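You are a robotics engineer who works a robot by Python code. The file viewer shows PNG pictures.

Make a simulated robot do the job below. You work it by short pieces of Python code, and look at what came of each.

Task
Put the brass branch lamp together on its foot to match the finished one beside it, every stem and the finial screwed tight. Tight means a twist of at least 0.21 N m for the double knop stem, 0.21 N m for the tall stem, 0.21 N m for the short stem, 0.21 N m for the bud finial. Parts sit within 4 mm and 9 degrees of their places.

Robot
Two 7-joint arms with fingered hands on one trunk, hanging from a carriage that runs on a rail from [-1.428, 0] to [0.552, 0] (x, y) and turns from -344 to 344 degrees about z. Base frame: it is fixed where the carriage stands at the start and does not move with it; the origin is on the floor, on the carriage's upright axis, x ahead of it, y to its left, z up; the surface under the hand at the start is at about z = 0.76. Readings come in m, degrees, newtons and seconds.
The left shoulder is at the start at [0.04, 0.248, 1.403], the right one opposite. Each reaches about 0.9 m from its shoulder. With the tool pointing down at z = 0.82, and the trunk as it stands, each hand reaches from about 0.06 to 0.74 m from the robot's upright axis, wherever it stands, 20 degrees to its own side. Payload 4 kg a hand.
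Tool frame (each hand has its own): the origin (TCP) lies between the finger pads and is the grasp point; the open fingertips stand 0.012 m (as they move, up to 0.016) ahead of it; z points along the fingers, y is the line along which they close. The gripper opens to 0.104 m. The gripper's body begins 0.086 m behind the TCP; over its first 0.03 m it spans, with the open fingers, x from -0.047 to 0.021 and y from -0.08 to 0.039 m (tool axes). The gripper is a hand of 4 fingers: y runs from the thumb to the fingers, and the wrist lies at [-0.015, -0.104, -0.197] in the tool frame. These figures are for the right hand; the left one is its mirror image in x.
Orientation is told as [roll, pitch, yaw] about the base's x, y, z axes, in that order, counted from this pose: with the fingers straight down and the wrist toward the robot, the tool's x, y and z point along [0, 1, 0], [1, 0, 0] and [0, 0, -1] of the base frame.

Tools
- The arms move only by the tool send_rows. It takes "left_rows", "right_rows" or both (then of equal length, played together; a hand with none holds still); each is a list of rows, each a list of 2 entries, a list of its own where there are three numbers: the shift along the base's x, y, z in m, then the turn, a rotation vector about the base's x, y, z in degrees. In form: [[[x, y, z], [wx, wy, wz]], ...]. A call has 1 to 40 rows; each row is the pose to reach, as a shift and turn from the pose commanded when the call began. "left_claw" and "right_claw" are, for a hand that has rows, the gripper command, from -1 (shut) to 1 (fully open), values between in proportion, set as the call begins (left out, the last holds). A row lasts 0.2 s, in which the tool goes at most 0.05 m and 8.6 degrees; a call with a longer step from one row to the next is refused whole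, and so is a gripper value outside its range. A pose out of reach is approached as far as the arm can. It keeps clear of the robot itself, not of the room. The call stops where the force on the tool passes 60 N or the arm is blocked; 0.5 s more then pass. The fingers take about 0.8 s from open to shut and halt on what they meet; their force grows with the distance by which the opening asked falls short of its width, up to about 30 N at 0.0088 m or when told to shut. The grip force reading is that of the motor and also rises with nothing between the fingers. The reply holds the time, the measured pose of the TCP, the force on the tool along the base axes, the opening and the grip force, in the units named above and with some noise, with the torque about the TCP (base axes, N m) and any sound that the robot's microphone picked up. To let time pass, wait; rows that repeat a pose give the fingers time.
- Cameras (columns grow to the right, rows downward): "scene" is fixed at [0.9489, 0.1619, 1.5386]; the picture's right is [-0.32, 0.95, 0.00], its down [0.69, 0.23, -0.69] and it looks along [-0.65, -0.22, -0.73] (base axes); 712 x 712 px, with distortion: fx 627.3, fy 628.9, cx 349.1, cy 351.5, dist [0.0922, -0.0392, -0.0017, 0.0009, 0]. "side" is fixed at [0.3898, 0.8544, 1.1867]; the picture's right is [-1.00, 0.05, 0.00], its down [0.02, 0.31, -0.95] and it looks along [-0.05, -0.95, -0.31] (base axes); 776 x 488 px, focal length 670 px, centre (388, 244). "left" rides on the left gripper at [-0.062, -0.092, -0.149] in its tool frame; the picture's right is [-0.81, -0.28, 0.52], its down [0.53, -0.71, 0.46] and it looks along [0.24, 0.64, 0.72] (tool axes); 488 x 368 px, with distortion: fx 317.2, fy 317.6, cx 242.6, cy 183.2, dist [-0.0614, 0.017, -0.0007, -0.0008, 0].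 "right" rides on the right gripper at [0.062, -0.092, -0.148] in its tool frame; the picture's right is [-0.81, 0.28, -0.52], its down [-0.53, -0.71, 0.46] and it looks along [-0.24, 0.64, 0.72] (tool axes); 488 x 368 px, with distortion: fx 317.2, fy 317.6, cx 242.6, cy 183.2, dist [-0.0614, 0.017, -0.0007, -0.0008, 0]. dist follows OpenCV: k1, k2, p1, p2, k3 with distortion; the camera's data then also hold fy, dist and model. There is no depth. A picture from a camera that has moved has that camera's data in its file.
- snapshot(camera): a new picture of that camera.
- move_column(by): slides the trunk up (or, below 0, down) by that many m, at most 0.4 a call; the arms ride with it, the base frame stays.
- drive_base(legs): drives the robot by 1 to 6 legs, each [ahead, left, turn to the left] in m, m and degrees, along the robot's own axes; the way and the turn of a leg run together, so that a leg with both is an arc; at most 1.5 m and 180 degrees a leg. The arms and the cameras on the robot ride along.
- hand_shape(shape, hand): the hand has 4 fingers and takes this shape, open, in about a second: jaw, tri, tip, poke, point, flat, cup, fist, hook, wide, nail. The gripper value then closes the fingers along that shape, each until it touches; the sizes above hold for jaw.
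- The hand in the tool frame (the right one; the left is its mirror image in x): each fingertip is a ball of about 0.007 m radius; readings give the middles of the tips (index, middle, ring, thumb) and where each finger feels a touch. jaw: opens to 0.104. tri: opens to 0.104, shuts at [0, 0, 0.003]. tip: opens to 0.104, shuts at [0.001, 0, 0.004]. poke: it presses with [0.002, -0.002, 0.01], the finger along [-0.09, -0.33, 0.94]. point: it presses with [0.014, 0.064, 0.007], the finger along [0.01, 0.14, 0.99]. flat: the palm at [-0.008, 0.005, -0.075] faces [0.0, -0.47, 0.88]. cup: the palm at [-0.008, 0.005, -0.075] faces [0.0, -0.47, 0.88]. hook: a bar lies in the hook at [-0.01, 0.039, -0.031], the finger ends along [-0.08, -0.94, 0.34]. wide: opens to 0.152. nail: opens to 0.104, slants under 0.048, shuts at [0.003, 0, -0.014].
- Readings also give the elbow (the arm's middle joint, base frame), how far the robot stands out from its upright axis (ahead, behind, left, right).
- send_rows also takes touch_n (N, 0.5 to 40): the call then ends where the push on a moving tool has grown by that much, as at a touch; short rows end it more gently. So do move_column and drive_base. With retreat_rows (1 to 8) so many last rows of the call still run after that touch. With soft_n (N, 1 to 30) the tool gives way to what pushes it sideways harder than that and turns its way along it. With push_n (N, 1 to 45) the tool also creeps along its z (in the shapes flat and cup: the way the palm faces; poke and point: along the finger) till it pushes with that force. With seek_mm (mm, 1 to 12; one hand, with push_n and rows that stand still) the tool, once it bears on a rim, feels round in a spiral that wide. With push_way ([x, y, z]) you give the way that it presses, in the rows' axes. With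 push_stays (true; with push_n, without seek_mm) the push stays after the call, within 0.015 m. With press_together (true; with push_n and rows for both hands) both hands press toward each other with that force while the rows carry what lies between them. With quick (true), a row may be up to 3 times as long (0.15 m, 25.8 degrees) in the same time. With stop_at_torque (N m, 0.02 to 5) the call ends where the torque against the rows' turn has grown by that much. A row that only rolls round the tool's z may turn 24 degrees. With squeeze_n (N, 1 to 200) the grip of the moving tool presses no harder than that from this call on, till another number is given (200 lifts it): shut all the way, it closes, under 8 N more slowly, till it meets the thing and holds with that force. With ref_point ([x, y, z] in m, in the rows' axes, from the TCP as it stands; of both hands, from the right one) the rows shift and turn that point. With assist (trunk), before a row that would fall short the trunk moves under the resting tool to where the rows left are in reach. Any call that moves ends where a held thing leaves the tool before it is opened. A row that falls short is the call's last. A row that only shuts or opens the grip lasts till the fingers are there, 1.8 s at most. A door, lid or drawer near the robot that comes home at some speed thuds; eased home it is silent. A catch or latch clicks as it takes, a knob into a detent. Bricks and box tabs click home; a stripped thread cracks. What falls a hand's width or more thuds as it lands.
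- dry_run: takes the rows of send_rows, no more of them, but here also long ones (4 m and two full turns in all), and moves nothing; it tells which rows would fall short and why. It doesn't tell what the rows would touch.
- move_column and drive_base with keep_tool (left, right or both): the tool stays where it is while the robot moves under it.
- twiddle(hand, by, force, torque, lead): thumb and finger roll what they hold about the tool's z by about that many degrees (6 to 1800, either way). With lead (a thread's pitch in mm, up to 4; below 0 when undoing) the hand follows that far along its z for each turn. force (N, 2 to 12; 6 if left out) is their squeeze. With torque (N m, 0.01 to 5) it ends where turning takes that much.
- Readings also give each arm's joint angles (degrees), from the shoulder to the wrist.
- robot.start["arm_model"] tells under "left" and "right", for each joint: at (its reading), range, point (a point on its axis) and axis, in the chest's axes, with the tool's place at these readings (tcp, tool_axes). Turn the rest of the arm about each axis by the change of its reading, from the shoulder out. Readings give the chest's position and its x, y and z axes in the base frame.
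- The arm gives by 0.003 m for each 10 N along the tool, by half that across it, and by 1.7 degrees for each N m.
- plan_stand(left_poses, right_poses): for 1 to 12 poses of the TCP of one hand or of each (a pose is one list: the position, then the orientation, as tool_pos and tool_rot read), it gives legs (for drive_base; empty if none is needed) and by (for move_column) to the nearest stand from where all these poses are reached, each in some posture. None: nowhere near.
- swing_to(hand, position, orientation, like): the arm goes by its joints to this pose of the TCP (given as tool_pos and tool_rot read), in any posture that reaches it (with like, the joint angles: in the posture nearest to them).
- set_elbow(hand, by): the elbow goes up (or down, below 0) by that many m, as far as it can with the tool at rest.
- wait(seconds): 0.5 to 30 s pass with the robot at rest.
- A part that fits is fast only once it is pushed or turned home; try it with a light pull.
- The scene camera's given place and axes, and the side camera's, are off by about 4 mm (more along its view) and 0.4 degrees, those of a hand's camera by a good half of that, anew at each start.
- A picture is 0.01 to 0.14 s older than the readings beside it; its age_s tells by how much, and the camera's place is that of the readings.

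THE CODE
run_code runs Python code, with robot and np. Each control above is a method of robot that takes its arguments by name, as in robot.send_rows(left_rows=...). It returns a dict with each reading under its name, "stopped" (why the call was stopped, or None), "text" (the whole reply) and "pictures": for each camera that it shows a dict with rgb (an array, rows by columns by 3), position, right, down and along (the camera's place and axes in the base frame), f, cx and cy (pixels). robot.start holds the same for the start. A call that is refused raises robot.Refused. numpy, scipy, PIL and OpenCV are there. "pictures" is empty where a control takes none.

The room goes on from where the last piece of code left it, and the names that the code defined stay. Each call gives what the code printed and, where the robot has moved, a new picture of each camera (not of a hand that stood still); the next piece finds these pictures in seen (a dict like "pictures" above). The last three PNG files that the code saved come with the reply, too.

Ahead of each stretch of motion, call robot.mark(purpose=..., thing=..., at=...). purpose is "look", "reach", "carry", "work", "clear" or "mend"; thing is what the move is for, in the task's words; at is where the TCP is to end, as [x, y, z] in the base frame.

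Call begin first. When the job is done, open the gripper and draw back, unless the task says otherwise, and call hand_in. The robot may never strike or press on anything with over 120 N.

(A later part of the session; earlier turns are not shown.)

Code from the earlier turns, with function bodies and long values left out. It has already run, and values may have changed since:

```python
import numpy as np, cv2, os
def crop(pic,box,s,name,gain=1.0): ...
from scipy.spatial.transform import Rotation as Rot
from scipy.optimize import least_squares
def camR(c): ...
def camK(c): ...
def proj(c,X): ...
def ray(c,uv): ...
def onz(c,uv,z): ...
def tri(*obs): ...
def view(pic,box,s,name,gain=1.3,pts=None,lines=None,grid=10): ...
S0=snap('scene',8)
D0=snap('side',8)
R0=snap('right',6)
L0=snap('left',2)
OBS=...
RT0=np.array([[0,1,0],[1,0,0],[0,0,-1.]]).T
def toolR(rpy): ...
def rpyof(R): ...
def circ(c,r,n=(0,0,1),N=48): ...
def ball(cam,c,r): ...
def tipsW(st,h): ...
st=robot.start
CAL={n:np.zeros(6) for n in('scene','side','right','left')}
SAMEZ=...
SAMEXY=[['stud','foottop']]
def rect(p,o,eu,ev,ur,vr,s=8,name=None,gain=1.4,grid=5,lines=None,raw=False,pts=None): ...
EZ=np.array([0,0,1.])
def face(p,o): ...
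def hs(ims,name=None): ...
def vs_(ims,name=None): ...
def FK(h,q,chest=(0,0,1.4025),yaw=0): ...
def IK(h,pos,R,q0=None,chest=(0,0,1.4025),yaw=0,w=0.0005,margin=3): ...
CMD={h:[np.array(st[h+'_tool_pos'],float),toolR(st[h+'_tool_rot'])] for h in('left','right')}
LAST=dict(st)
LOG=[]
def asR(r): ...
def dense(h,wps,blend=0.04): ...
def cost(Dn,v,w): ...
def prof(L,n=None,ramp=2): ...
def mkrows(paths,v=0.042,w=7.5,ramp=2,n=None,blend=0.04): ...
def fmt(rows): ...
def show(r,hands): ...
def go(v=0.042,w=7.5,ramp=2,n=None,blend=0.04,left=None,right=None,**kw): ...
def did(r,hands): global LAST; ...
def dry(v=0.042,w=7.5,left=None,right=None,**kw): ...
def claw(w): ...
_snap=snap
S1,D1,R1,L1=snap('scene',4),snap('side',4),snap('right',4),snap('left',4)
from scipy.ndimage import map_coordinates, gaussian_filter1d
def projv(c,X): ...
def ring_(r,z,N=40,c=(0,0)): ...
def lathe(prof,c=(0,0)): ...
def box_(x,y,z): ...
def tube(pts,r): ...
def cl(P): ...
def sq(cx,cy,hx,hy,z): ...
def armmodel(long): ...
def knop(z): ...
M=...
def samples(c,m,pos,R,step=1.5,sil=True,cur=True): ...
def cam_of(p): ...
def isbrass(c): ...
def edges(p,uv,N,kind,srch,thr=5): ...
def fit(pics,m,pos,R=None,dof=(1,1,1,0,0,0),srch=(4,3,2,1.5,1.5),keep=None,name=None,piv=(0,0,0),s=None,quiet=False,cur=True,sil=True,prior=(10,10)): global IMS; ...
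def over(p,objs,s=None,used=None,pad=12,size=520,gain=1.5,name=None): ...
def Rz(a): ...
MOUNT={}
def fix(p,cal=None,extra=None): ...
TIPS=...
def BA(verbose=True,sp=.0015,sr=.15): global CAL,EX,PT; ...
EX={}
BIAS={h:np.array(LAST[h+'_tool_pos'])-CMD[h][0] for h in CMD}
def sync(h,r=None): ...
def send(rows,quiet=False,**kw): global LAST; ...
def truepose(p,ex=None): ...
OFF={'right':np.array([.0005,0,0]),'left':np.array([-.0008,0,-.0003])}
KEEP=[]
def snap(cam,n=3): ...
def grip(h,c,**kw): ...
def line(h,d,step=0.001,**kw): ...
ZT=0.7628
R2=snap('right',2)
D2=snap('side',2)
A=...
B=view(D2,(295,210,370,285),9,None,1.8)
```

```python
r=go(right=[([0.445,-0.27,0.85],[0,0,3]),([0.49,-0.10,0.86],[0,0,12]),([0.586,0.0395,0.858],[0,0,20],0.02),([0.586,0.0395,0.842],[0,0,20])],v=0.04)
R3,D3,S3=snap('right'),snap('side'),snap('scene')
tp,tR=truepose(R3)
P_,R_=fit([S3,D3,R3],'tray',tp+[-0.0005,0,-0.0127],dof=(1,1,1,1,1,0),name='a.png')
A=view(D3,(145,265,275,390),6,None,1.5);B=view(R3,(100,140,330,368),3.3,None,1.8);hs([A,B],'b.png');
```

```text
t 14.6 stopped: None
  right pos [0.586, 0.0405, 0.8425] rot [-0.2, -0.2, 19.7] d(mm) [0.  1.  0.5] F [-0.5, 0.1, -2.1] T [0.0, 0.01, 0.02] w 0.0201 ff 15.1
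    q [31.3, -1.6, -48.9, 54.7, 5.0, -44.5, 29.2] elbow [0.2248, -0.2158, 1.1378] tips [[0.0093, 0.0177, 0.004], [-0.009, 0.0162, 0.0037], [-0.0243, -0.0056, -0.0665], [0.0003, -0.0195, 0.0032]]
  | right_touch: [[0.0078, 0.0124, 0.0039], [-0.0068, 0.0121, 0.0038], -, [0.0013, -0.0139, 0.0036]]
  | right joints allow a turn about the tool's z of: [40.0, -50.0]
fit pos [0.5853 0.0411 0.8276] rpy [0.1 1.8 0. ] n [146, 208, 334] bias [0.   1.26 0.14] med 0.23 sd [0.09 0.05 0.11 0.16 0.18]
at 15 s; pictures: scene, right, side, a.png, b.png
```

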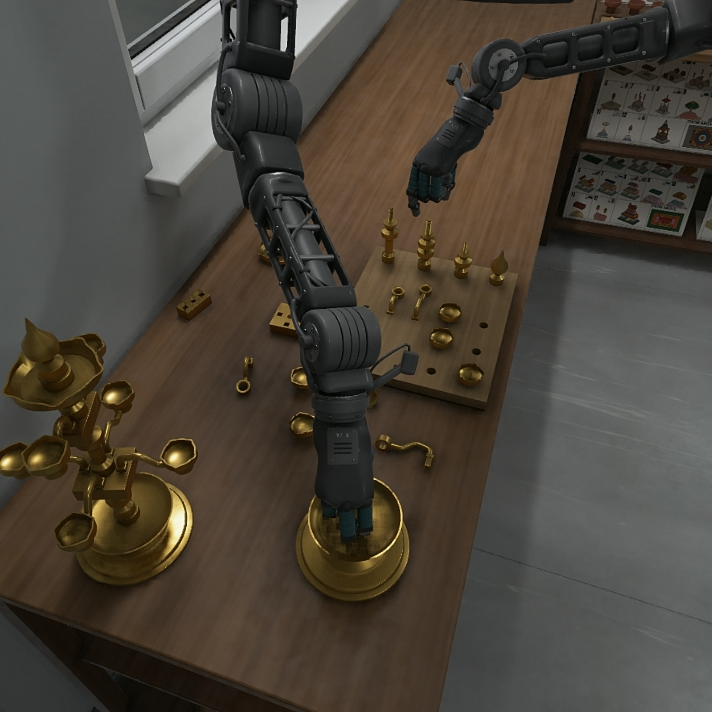

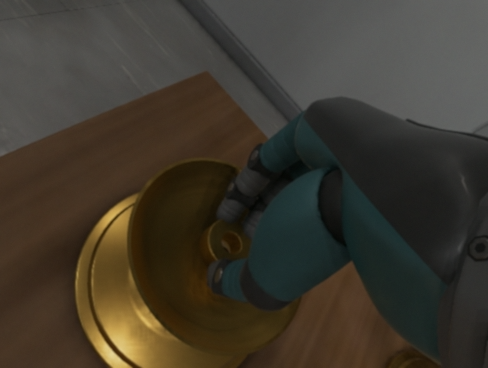

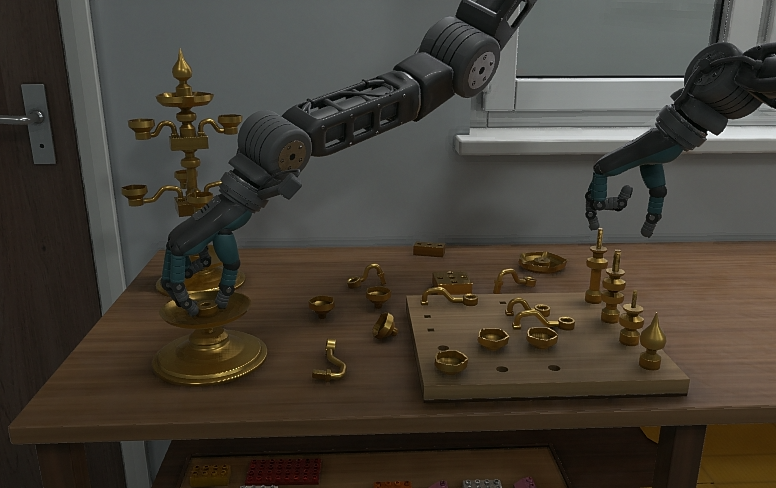

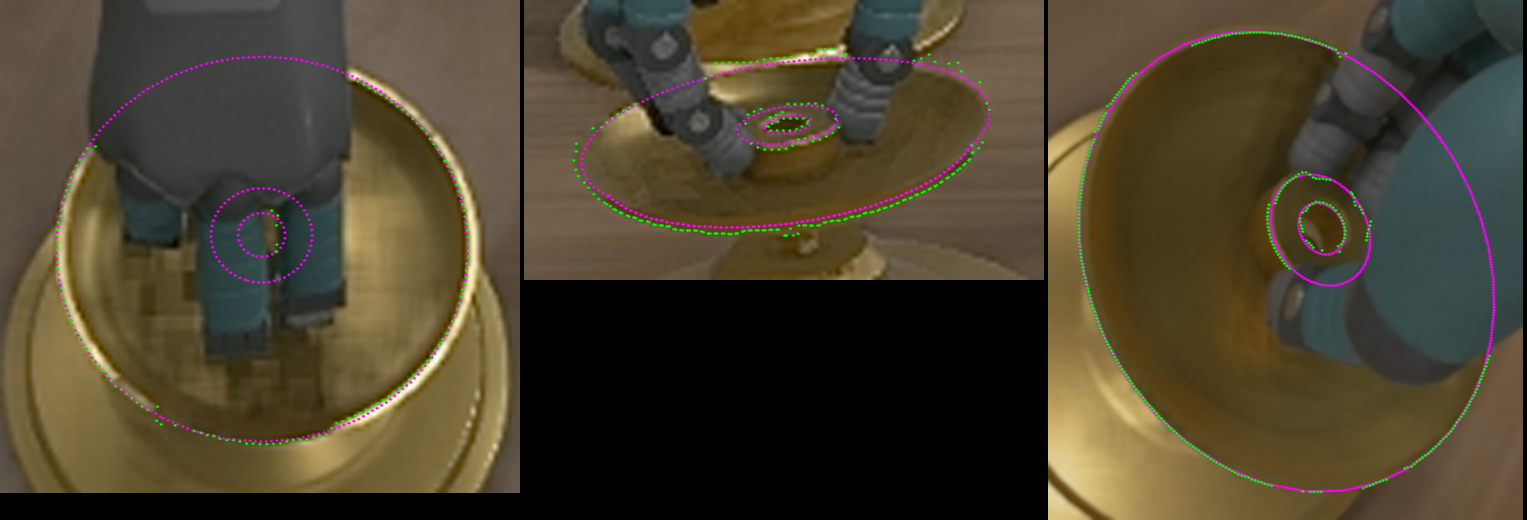

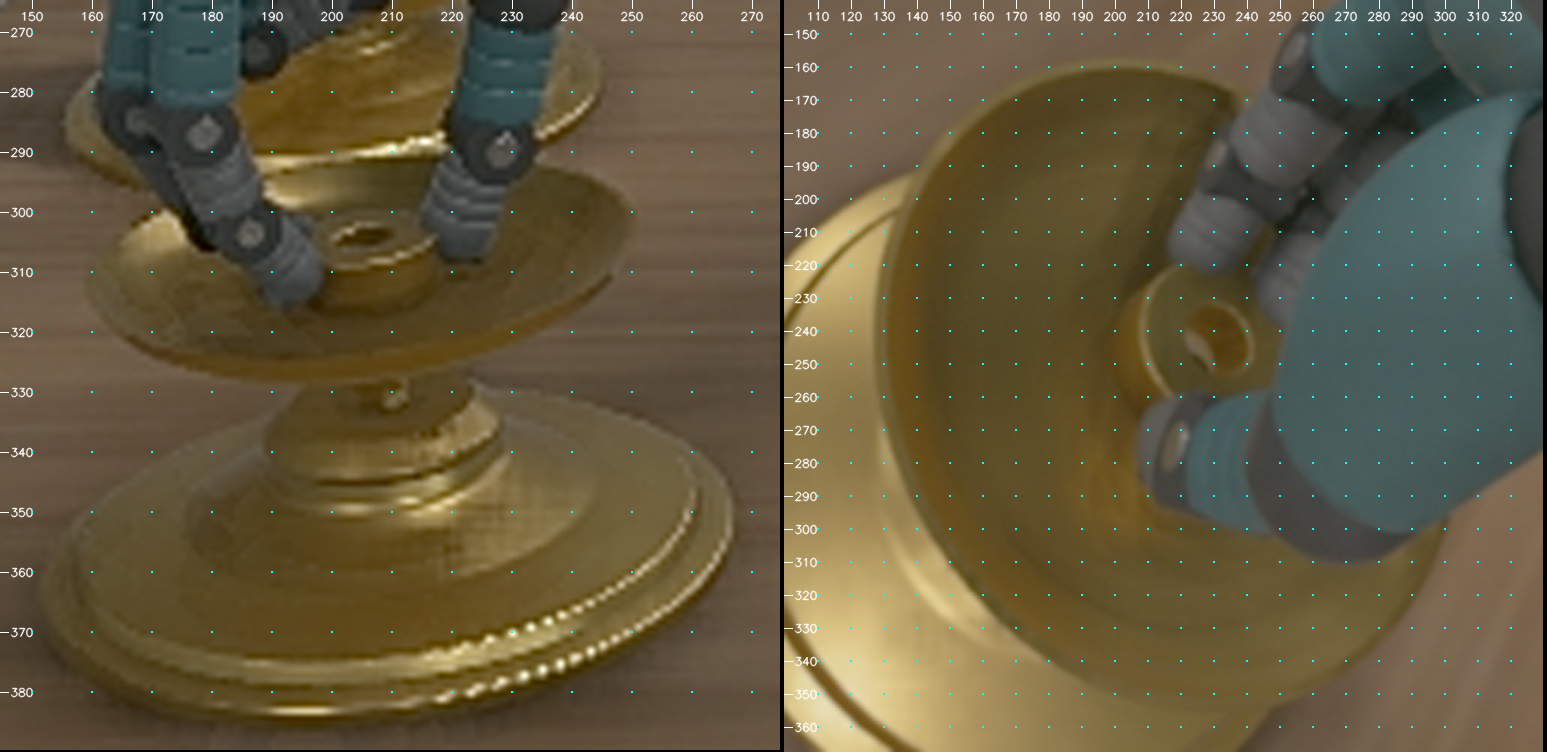

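```python
M['tray']=dict(prims=lathe([(42,0),(52,4),(57.8,8.7),(57.8,10)]),curves=[cl(ring_(6.3,12))])
M['foot']=dict(prims=lathe([(74.5,0),(74.5,4),(67,8),(44,13),(24,22),(25,29),(20,37),(5.8,37),(5.8,61)]),curves=[cl(ring_(20.2,37))])
print('tray on table'); fit([S0,D1,R1],'tray',np.r_[PT['tray'][:2],ZT],dof=(1,1,1,1,1,0)); A=hs(IMS)
print('foot'); F0,_=fit([S1,D1],'foot',np.r_[PT['stud'][:2],ZT]); fit([S1],'foot',np.r_[PT['stud'][:2],ZT],dof=(1,1,0,0,0,0)); 
fit([R3],'foot',np.r_[PT['stud'][:2],ZT],dof=(1,1,0,0,0,0),keep=lambda n,X,uv:(uv[:,0]<130)&(uv[:,1]>195),cur=False); B=IMS[0]
print('held'); fit([S3,D3],'tray',P_,R_,dof=(1,1,1,1,1,0)); C=hs(IMS+[B])
fit([R3],'tray',P_,R_,dof=(1,1,1,1,1,0))
vs_([A,C],'a.png');
```

```text
tray on table
fit pos [ 0.436  -0.315   0.7612] rpy [0.3 0.2 0. ] n [257, 161, 469] bias [-0.46 -0.53  0.56] med 0.17 sd [0.06 0.07 0.15 0.22 0.13]
foot
fit pos [0.5861 0.0399 0.7639] rpy [0. 0. 0.] n [447, 311] bias [-0.59 -0.69] med 0.21 sd [0.08 0.08 0.11]
fit pos [0.5856 0.0397 0.7628] rpy [0. 0. 0.] n [446] bias [-0.5] med 0.19 sd [0.09 0.08]
fit pos [0.5866 0.0398 0.7628] rpy [0. 0. 0.] n [200] bias [-3.66] med 0.23 sd [0.19 0.29]
held
fit pos [0.5845 0.041  0.8264] rpy [0.7 1.9 0. ] n [296, 196] bias [-0.62  0.64] med 0.18 sd [0.14 0.11 0.13 0.32 0.21]
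fit pos [0.5846 0.0414 0.8291] rpy [0.5 2.5 0. ] n [441] bias [-2.05] med 0.15 sd [0.43 0.13 0.71 0.18 0.21]
at 15 s; pictures: a.png
```

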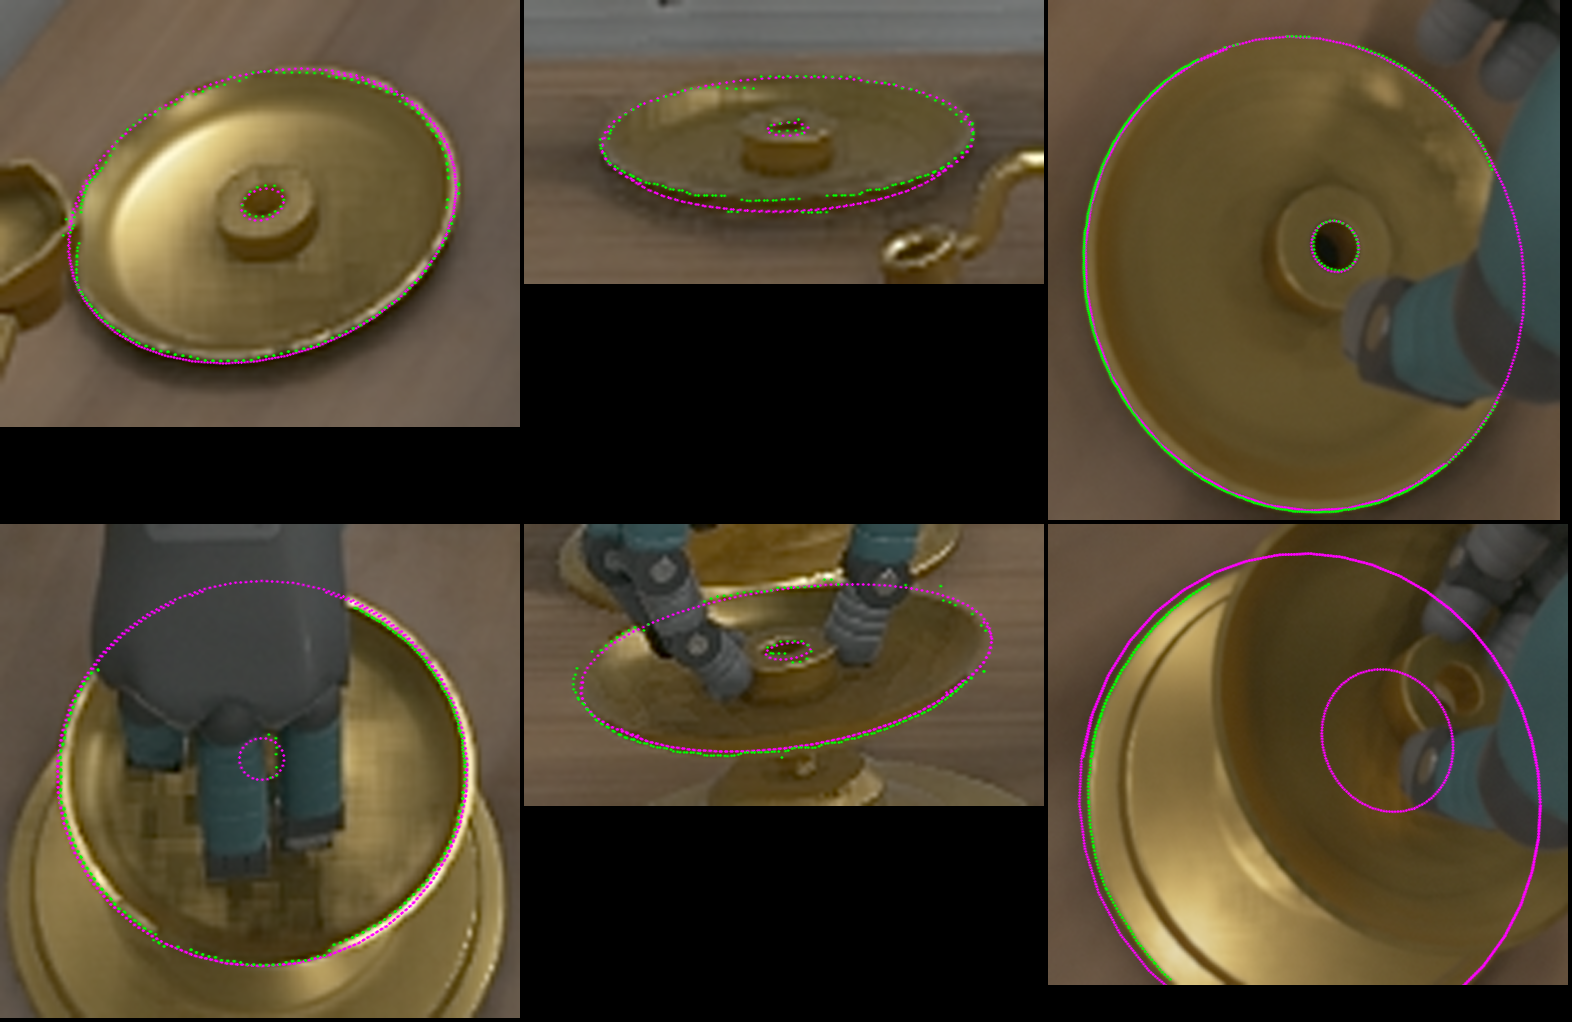

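```python
AX=np.array([0.5859,0.0397])
def scan(p,a,b,n=200):
    X=np.linspace(a,b,n); uv=proj(cam_of(p),X)
    return np.stack([map_coordinates(p['rgb'][...,k],[uv[:,1],uv[:,0]],order=1) for k in range(3)],-1)
o=np.r_[AX,0.8385]; e=face(S3,o); f=np.cross(EZ,e); print(e,f)
A=rect(S3,o,e,f,(-80,80),(-80,80),5.5,lines=[circ(o,.058)],gain=1.2)
o2=np.r_[AX,ZT+.003]
B=rect(S1,o2,e,f,(-80,80),(-80,80),4,lines=[circ(o2,.074)],gain=1.2)
hs([A,B],'a.png')
e=face(D3,o);f=np.cross(EZ,e)
A=rect(D3,o,e,EZ,(-70,70),(-50,30),10,'b.png',gain=1.4)
```

```text
[-0.319   0.9477  0.    ] [-0.9477 -0.319   0.    ]
at 15 s; pictures: a.png, b.png
```

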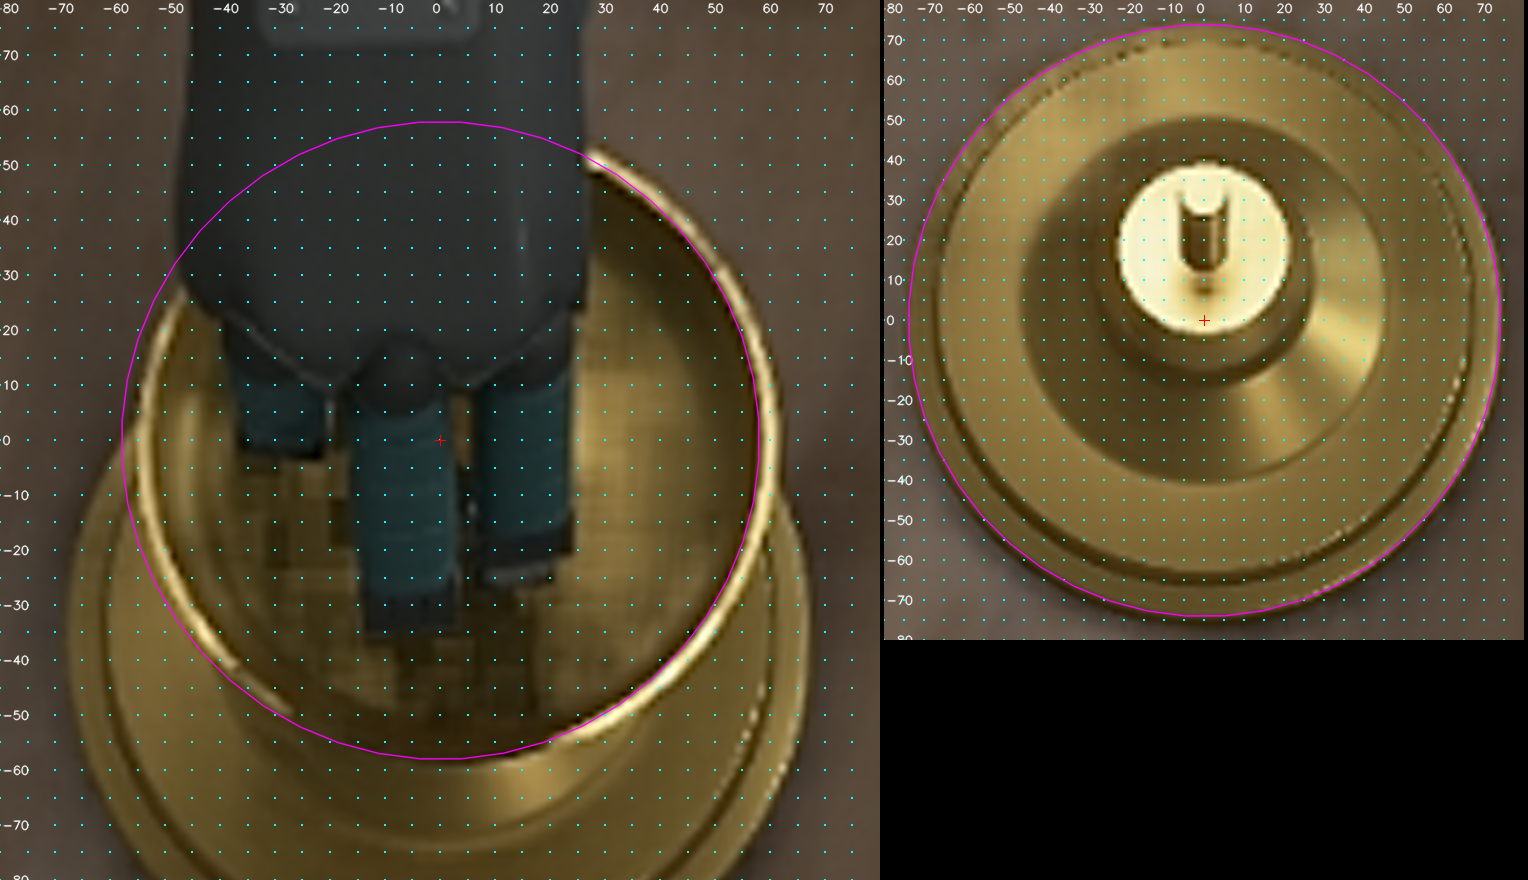

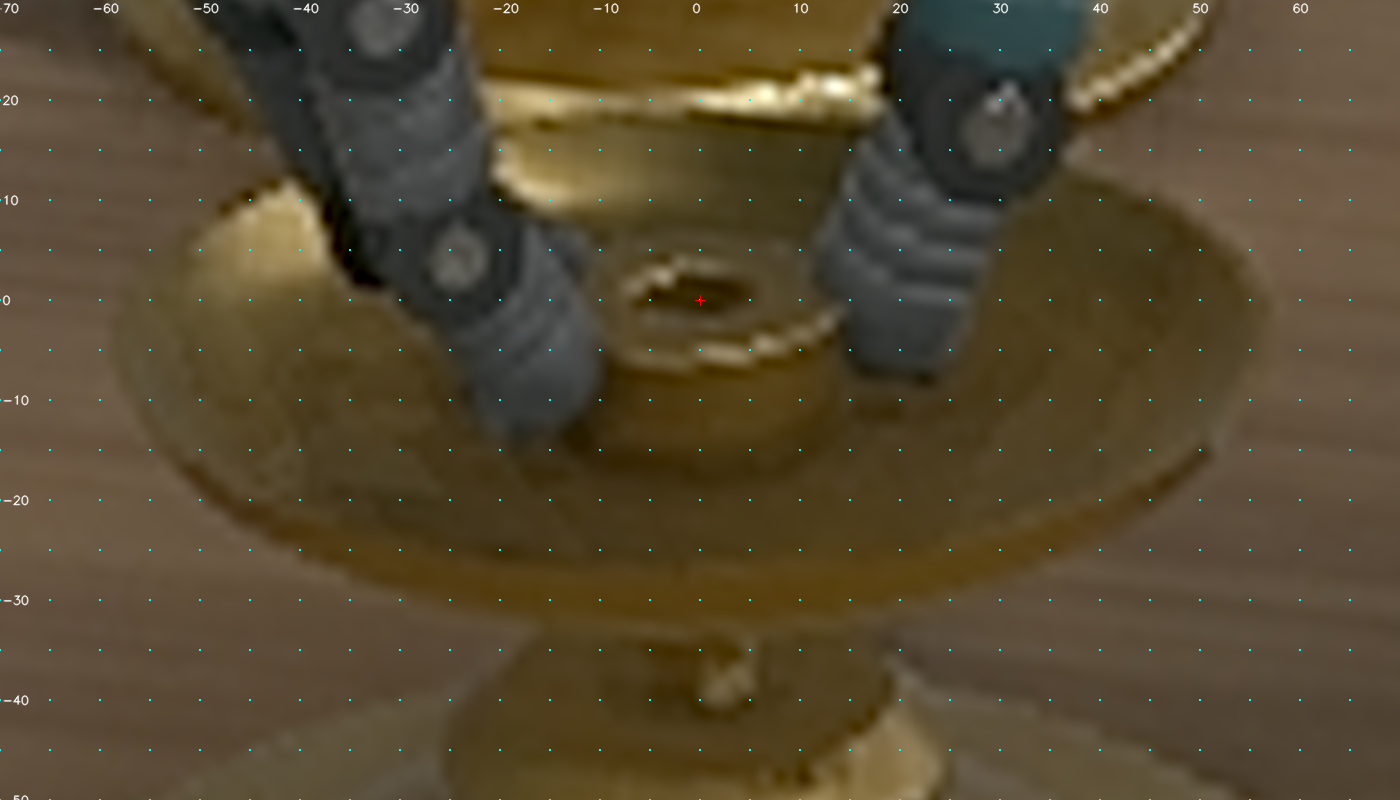

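```python
def rel(h,d=(0,0,0),rv=(0,0,0),ref=None):
    Rr=Rot.from_rotvec(np.radians(rv)).as_matrix(); p=CMD[h][0].copy()
    if ref is not None: p=np.array(ref)+Rr@(p-np.array(ref))
    return (p+np.array(d)/1000,Rr@CMD[h][1])
r=go(right=[rel('right',(-0.1,-3.4,-1.5),(-0.4,-2,0))],v=0.004)
R3,D3,S3=snap('right',2),snap('side',2),snap('scene',2)
o=np.r_[AX,0.837]; e=face(S3,o); f=np.cross(EZ,e)
A=rect(S3,o,e,f,(-70,70),(-30,30),10,lines=[circ(o,.057)],gain=1.2)
B=rect(D3,o,face(D3,o),EZ,(-70,70),(-40,20),10,gain=1.4,lines=[circ(o-[0,0,.001],.058)])
vs_([A,B],'a.png');
```

```text
t 15.8 stopped: None
  right pos [0.5859, 0.0378, 0.8415] rot [-0.9, -1.8, 20.2] d(mm) [0.  1.7 1. ] F [0.2, -0.9, -1.5] T [0.02, -0.02, -0.03] w 0.0201 ff 15.0
    q [30.1, -0.4, -49.2, 56.5, 3.1, -43.3, 29.9] elbow [0.2184, -0.2233, 1.1329] tips [[0.0093, 0.0177, 0.004], [-0.009, 0.0162, 0.0037], [-0.0243, -0.0056, -0.0665], [0.0003, -0.0195, 0.0032]]
  | right_touch: [[0.0079, 0.013, 0.0037], [-0.0069, 0.0125, 0.004], -, [0.0006, -0.013, 0.0034]]
  | right joints allow a turn about the tool's z of: [40.0, -60.0]
at 16 s; pictures: scene, right, side, a.png
```

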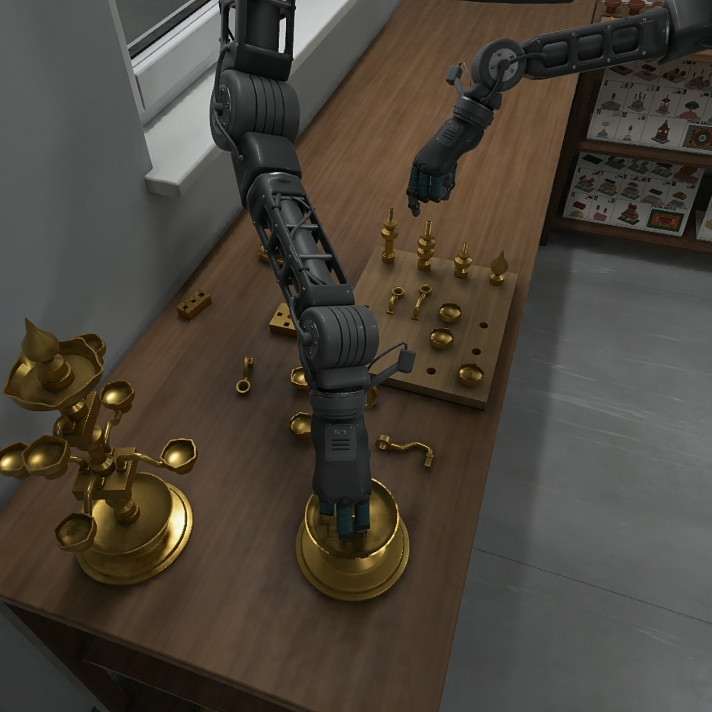

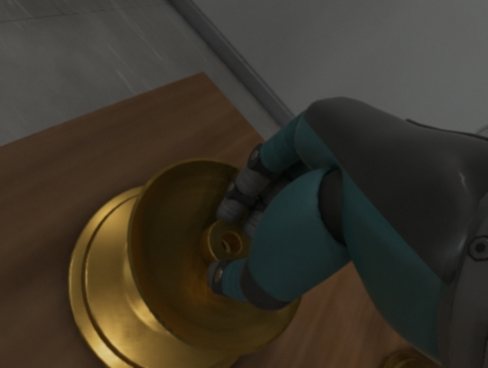

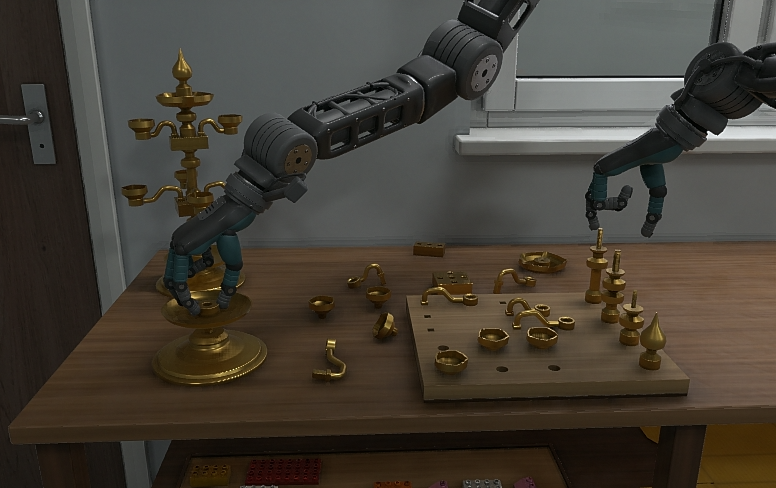

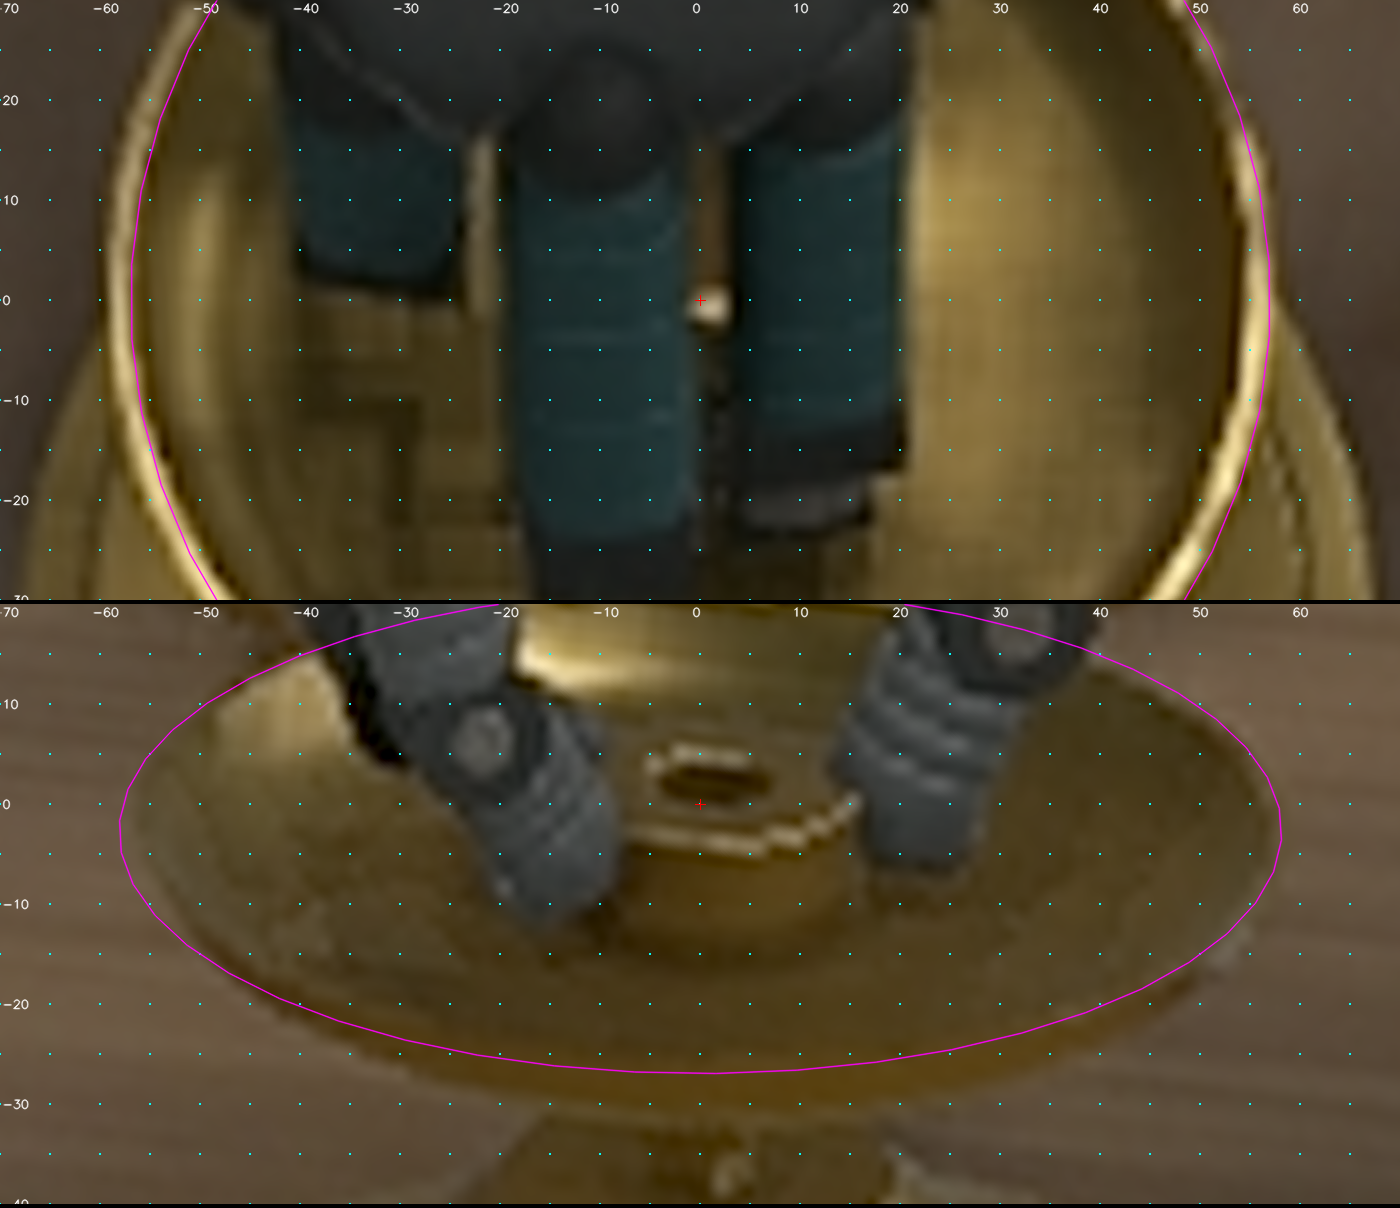

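```python
def down(h,d0,depth,step=0.0012,**kw):
    """first row shifts sideways by d0 (mm), the rest go straight down by depth (mm)"""
    n=int(np.ceil(depth/1000/step)); z=-np.arange(1,n+1)/n*depth/1000
    rows=np.zeros((n+1,6)); rows[:,:2]=np.array(d0[:2])/1000; rows[1:,2]=z
    return send({h:rows},**kw)
r=down('right',(0.8,1.1),30,0.0015,touch_n=3.5)
R3,D3=snap('right',1),snap('side',2)
A=view(D3,(145,275,275,390),6,None,1.5);B=view(R3,(100,140,330,368),3.3,None,1.8);hs([A,B],'b.png');
```

```text
t 20.4 stopped: stopped in row 21 (right hand): the force on the tool changed by as much as was asked; the commanded pose now lies on the row's line, as far along as the tool got
  right pos [0.5877, 0.0385, 0.817] rot [-1.0, -1.6, 20.3] d(mm) [0.  1.  0.5] F [-0.7, -0.3, -2.2] T [-0.03, 0.03, 0.0] w 0.0199 ff 15.0
    q [32.8, -1.8, -53.4, 48.6, 4.1, -38.0, 33.3] elbow [0.2295, -0.2179, 1.1375] tips [[0.0093, 0.0177, 0.004], [-0.009, 0.0162, 0.0037], [-0.0243, -0.0056, -0.0665], [0.0003, -0.0195, 0.0032]]
  | right_touch: [[0.0091, 0.0133, 0.0038], [-0.0069, 0.0118, 0.0042], -, [0.0017, -0.0143, 0.0029]]
  | right joints allow a turn about the tool's z of: [40.0, -30.0]
  | stopped in row 21 (right hand): the force on the tool changed by as much as was asked; the commanded pose now lies on the row's line, as far along as the tool got
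at 20 s; pictures: scene, right, side, b.png
```

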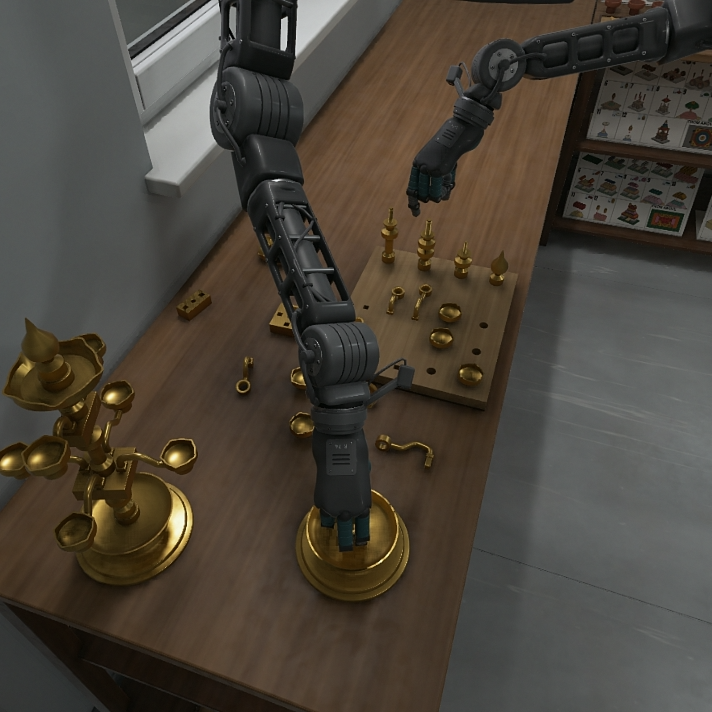

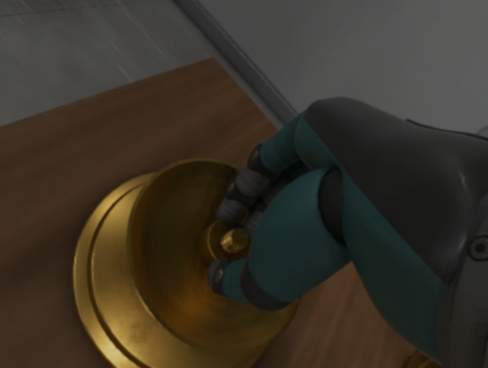

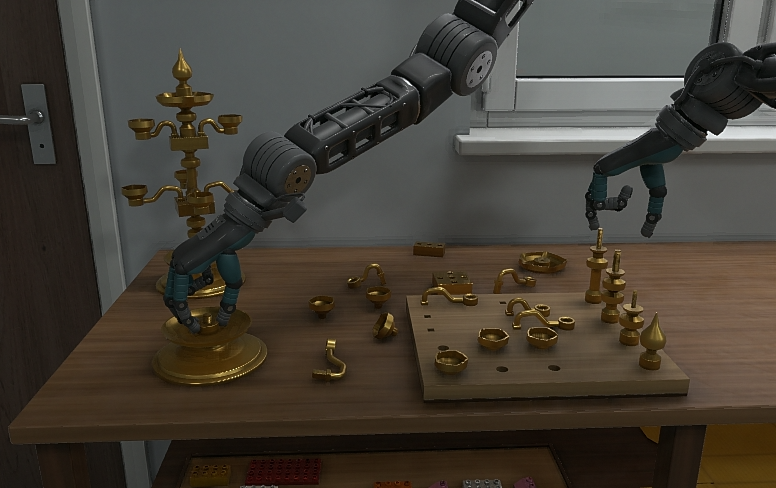

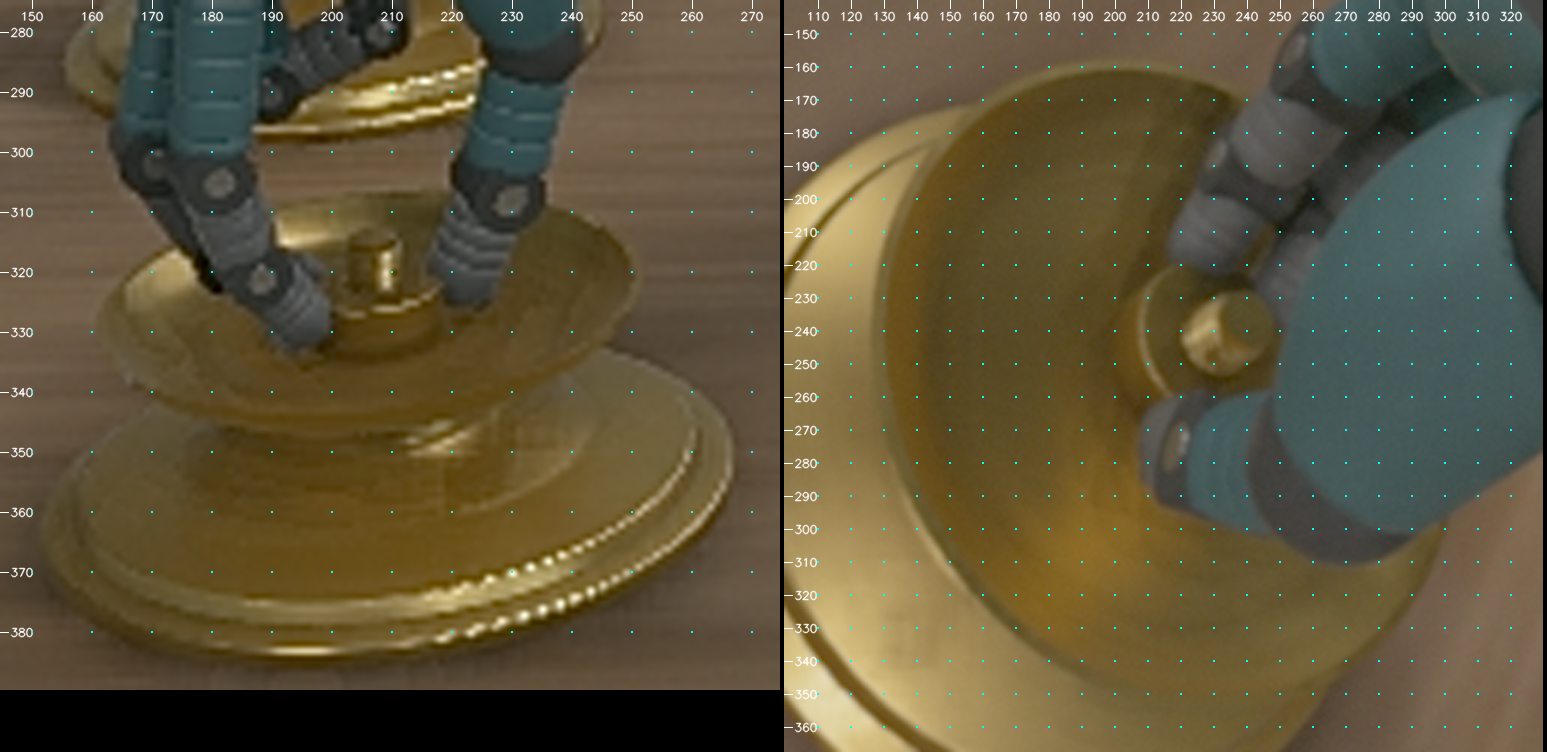

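```python
def send(rows,quiet=False,**kw):
    global LAST
    r=robot.send_rows(**{h+'_rows':fmt(x) for h,x in rows.items()},**kw)
    LAST={**LAST,**r}; LOG.append(r)
    for h,x in rows.items():
        if any(k in kw for k in('push_n','soft_n')): sync(h,r)
        elif r['stopped']:
            X=np.vstack([np.zeros(6),x]); t=np.linspace(0,len(x),len(x)*40+1); Xd=np.array([np.interp(t,np.arange(len(X)),X[:,j]) for j in range(6)]).T
            d=np.array(r[h+'_tool_pos'])-BIAS[h]-CMD[h][0]; rv=np.degrees(Rot.from_matrix(toolR(r[h+'_tool_rot'])@CMD[h][1].T).as_rotvec())
            y=Xd[np.argmin(np.linalg.norm(Xd[:,:3]-d,axis=1)**2+(np.linalg.norm(Xd[:,3:]-rv,axis=1)*.002)**2)]
            CMD[h]=[CMD[h][0]+y[:3],Rot.from_rotvec(np.radians(y[3:])).as_matrix()@CMD[h][1]]
        else:
            CMD[h]=[CMD[h][0]+x[-1][:3],Rot.from_rotvec(np.radians(x[-1][3:])).as_matrix()@CMD[h][1]]
            if np.linalg.norm(x[-1][:3])>0.02 and np.linalg.norm(np.array(r[h+'_tool_pos'])-CMD[h][0])<0.006: BIAS[h]=np.array(r[h+'_tool_pos'])-CMD[h][0]
    if not quiet: show(r,rows)
    return r
def show(r,hands):
    print('t',r.get('clock'),'stopped:',r['stopped'])
    for h in hands:
        print(' ',h,'pos',r[h+'_tool_pos'],'rot',r[h+'_tool_rot'],'d(mm)',np.round((np.array(r[h+'_tool_pos'])-CMD[h][0])*1000,1),'F',r[h+'_force'],'T',r[h+'_torque'],'w',r[h+'_width'],'ff',r[h+'_finger_force'])
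        print('    q',r[h+'_joint angles'],'elbow',r[h+'_elbow'],'tips',r[h+'_fingertips'])
    known=('tool_pos','tool_rot','_force','_torque','_width','_shape','fingertips','joint angles','_elbow','clock','trunk travel','robot x','stands out','chest','joints allow','stopped in')
    for l in r['text'].split('\n'):
        if not any(k in l.split(':')[0] for k in known): print('  |',l)
    if abs(r['chest position'][2]-CHEST[2])>.002: print('  chest',r['chest position'])
    CHEST[:]=r['chest position']
CHEST=np.array([0,0,1.4025])
CMD['right']=[np.array([0.5867,0.0372,0.8165]),Rot.from_rotvec(np.radians([-0.4,-2,0])).as_matrix()@toolR([0,0,20])]
r=line('right',[0,0,-0.002],0.002,quiet=True); print(r['right_force'])
robot.mark(purpose='clear',thing='drip tray',at=[0.587,0.037,0.87])
r=grip('right',claw(0.05),quiet=True)
robot.mark(purpose='reach',thing='double knop stem (left hand), square hub (right hand)',at=[0.0312,-0.0048,0.8735])
r=go(right=[([0.585,0.035,0.875],None,0.025),([0.32,-0.17,0.875],[0,0,6]),([0.23,-0.194,0.835],[0,0,2.3])],left=[([0.0312,-0.0048,0.8735],None)],left_claw=claw(0.028))
L4,D4,S4,R4=snap('left'),snap('side'),snap('scene'),snap('right')
def tipl(p,cam=None): return [ball(cam or cam_of(p),truepose(p)[0]+truepose(p)[1]@t,.007) for t in p['tips']]
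A=view(L4,(180,170,340,340),4.5,None,1.5,lines=tipl(L4))
B=view(D4,(585,205,665,330),6,None,1.5,lines=tipl(L4,cam_of(D4)))
hs([A,B],'a.png')
view(D4,(145,275,275,390),6,'b.png',1.5);
```

```text
[-1.3, -1.4, 2.0]
t 26.3 stopped: None
  left pos [0.0284, -0.0058, 0.8724] rot [0.1, 0.2, -29.9] d(mm) [-2.8 -1.  -1.1] F [0.3, 0.1, -0.5] T [0.04, -0.01, -0.02] w 0.0292 ff 0.1
    q [-46.2, 27.3, -60.3, 119.4, -58.5, -49.0, 52.4] elbow [-0.1668, 0.3731, 1.1841] tips [[0.0006, 0.0212, 0.0044], [0.0094, -0.0038, -0.0472], [0.0244, -0.0074, -0.0544], [0.0002, -0.0216, 0.003]]
  right pos [0.2282, -0.1922, 0.8334] rot [0.1, -0.3, 2.4] d(mm) [-1.8  1.8 -1.6] F [0.3, 0.1, 0.3] T [0.01, -0.02, 0.02] w 0.0496 ff 0.0
    q [-28.2, 48.0, -43.6, 121.6, -29.7, -51.8, 75.1] elbow [-0.0495, -0.4748, 1.19] tips [[0.0084, 0.0314, 0.0044], [-0.0082, 0.0325, 0.0042], [-0.0242, -0.0063, -0.0549], [0.0001, -0.0331, 0.0029]]
at 26 s; pictures: scene, right, left, side, a.png, b.png
```

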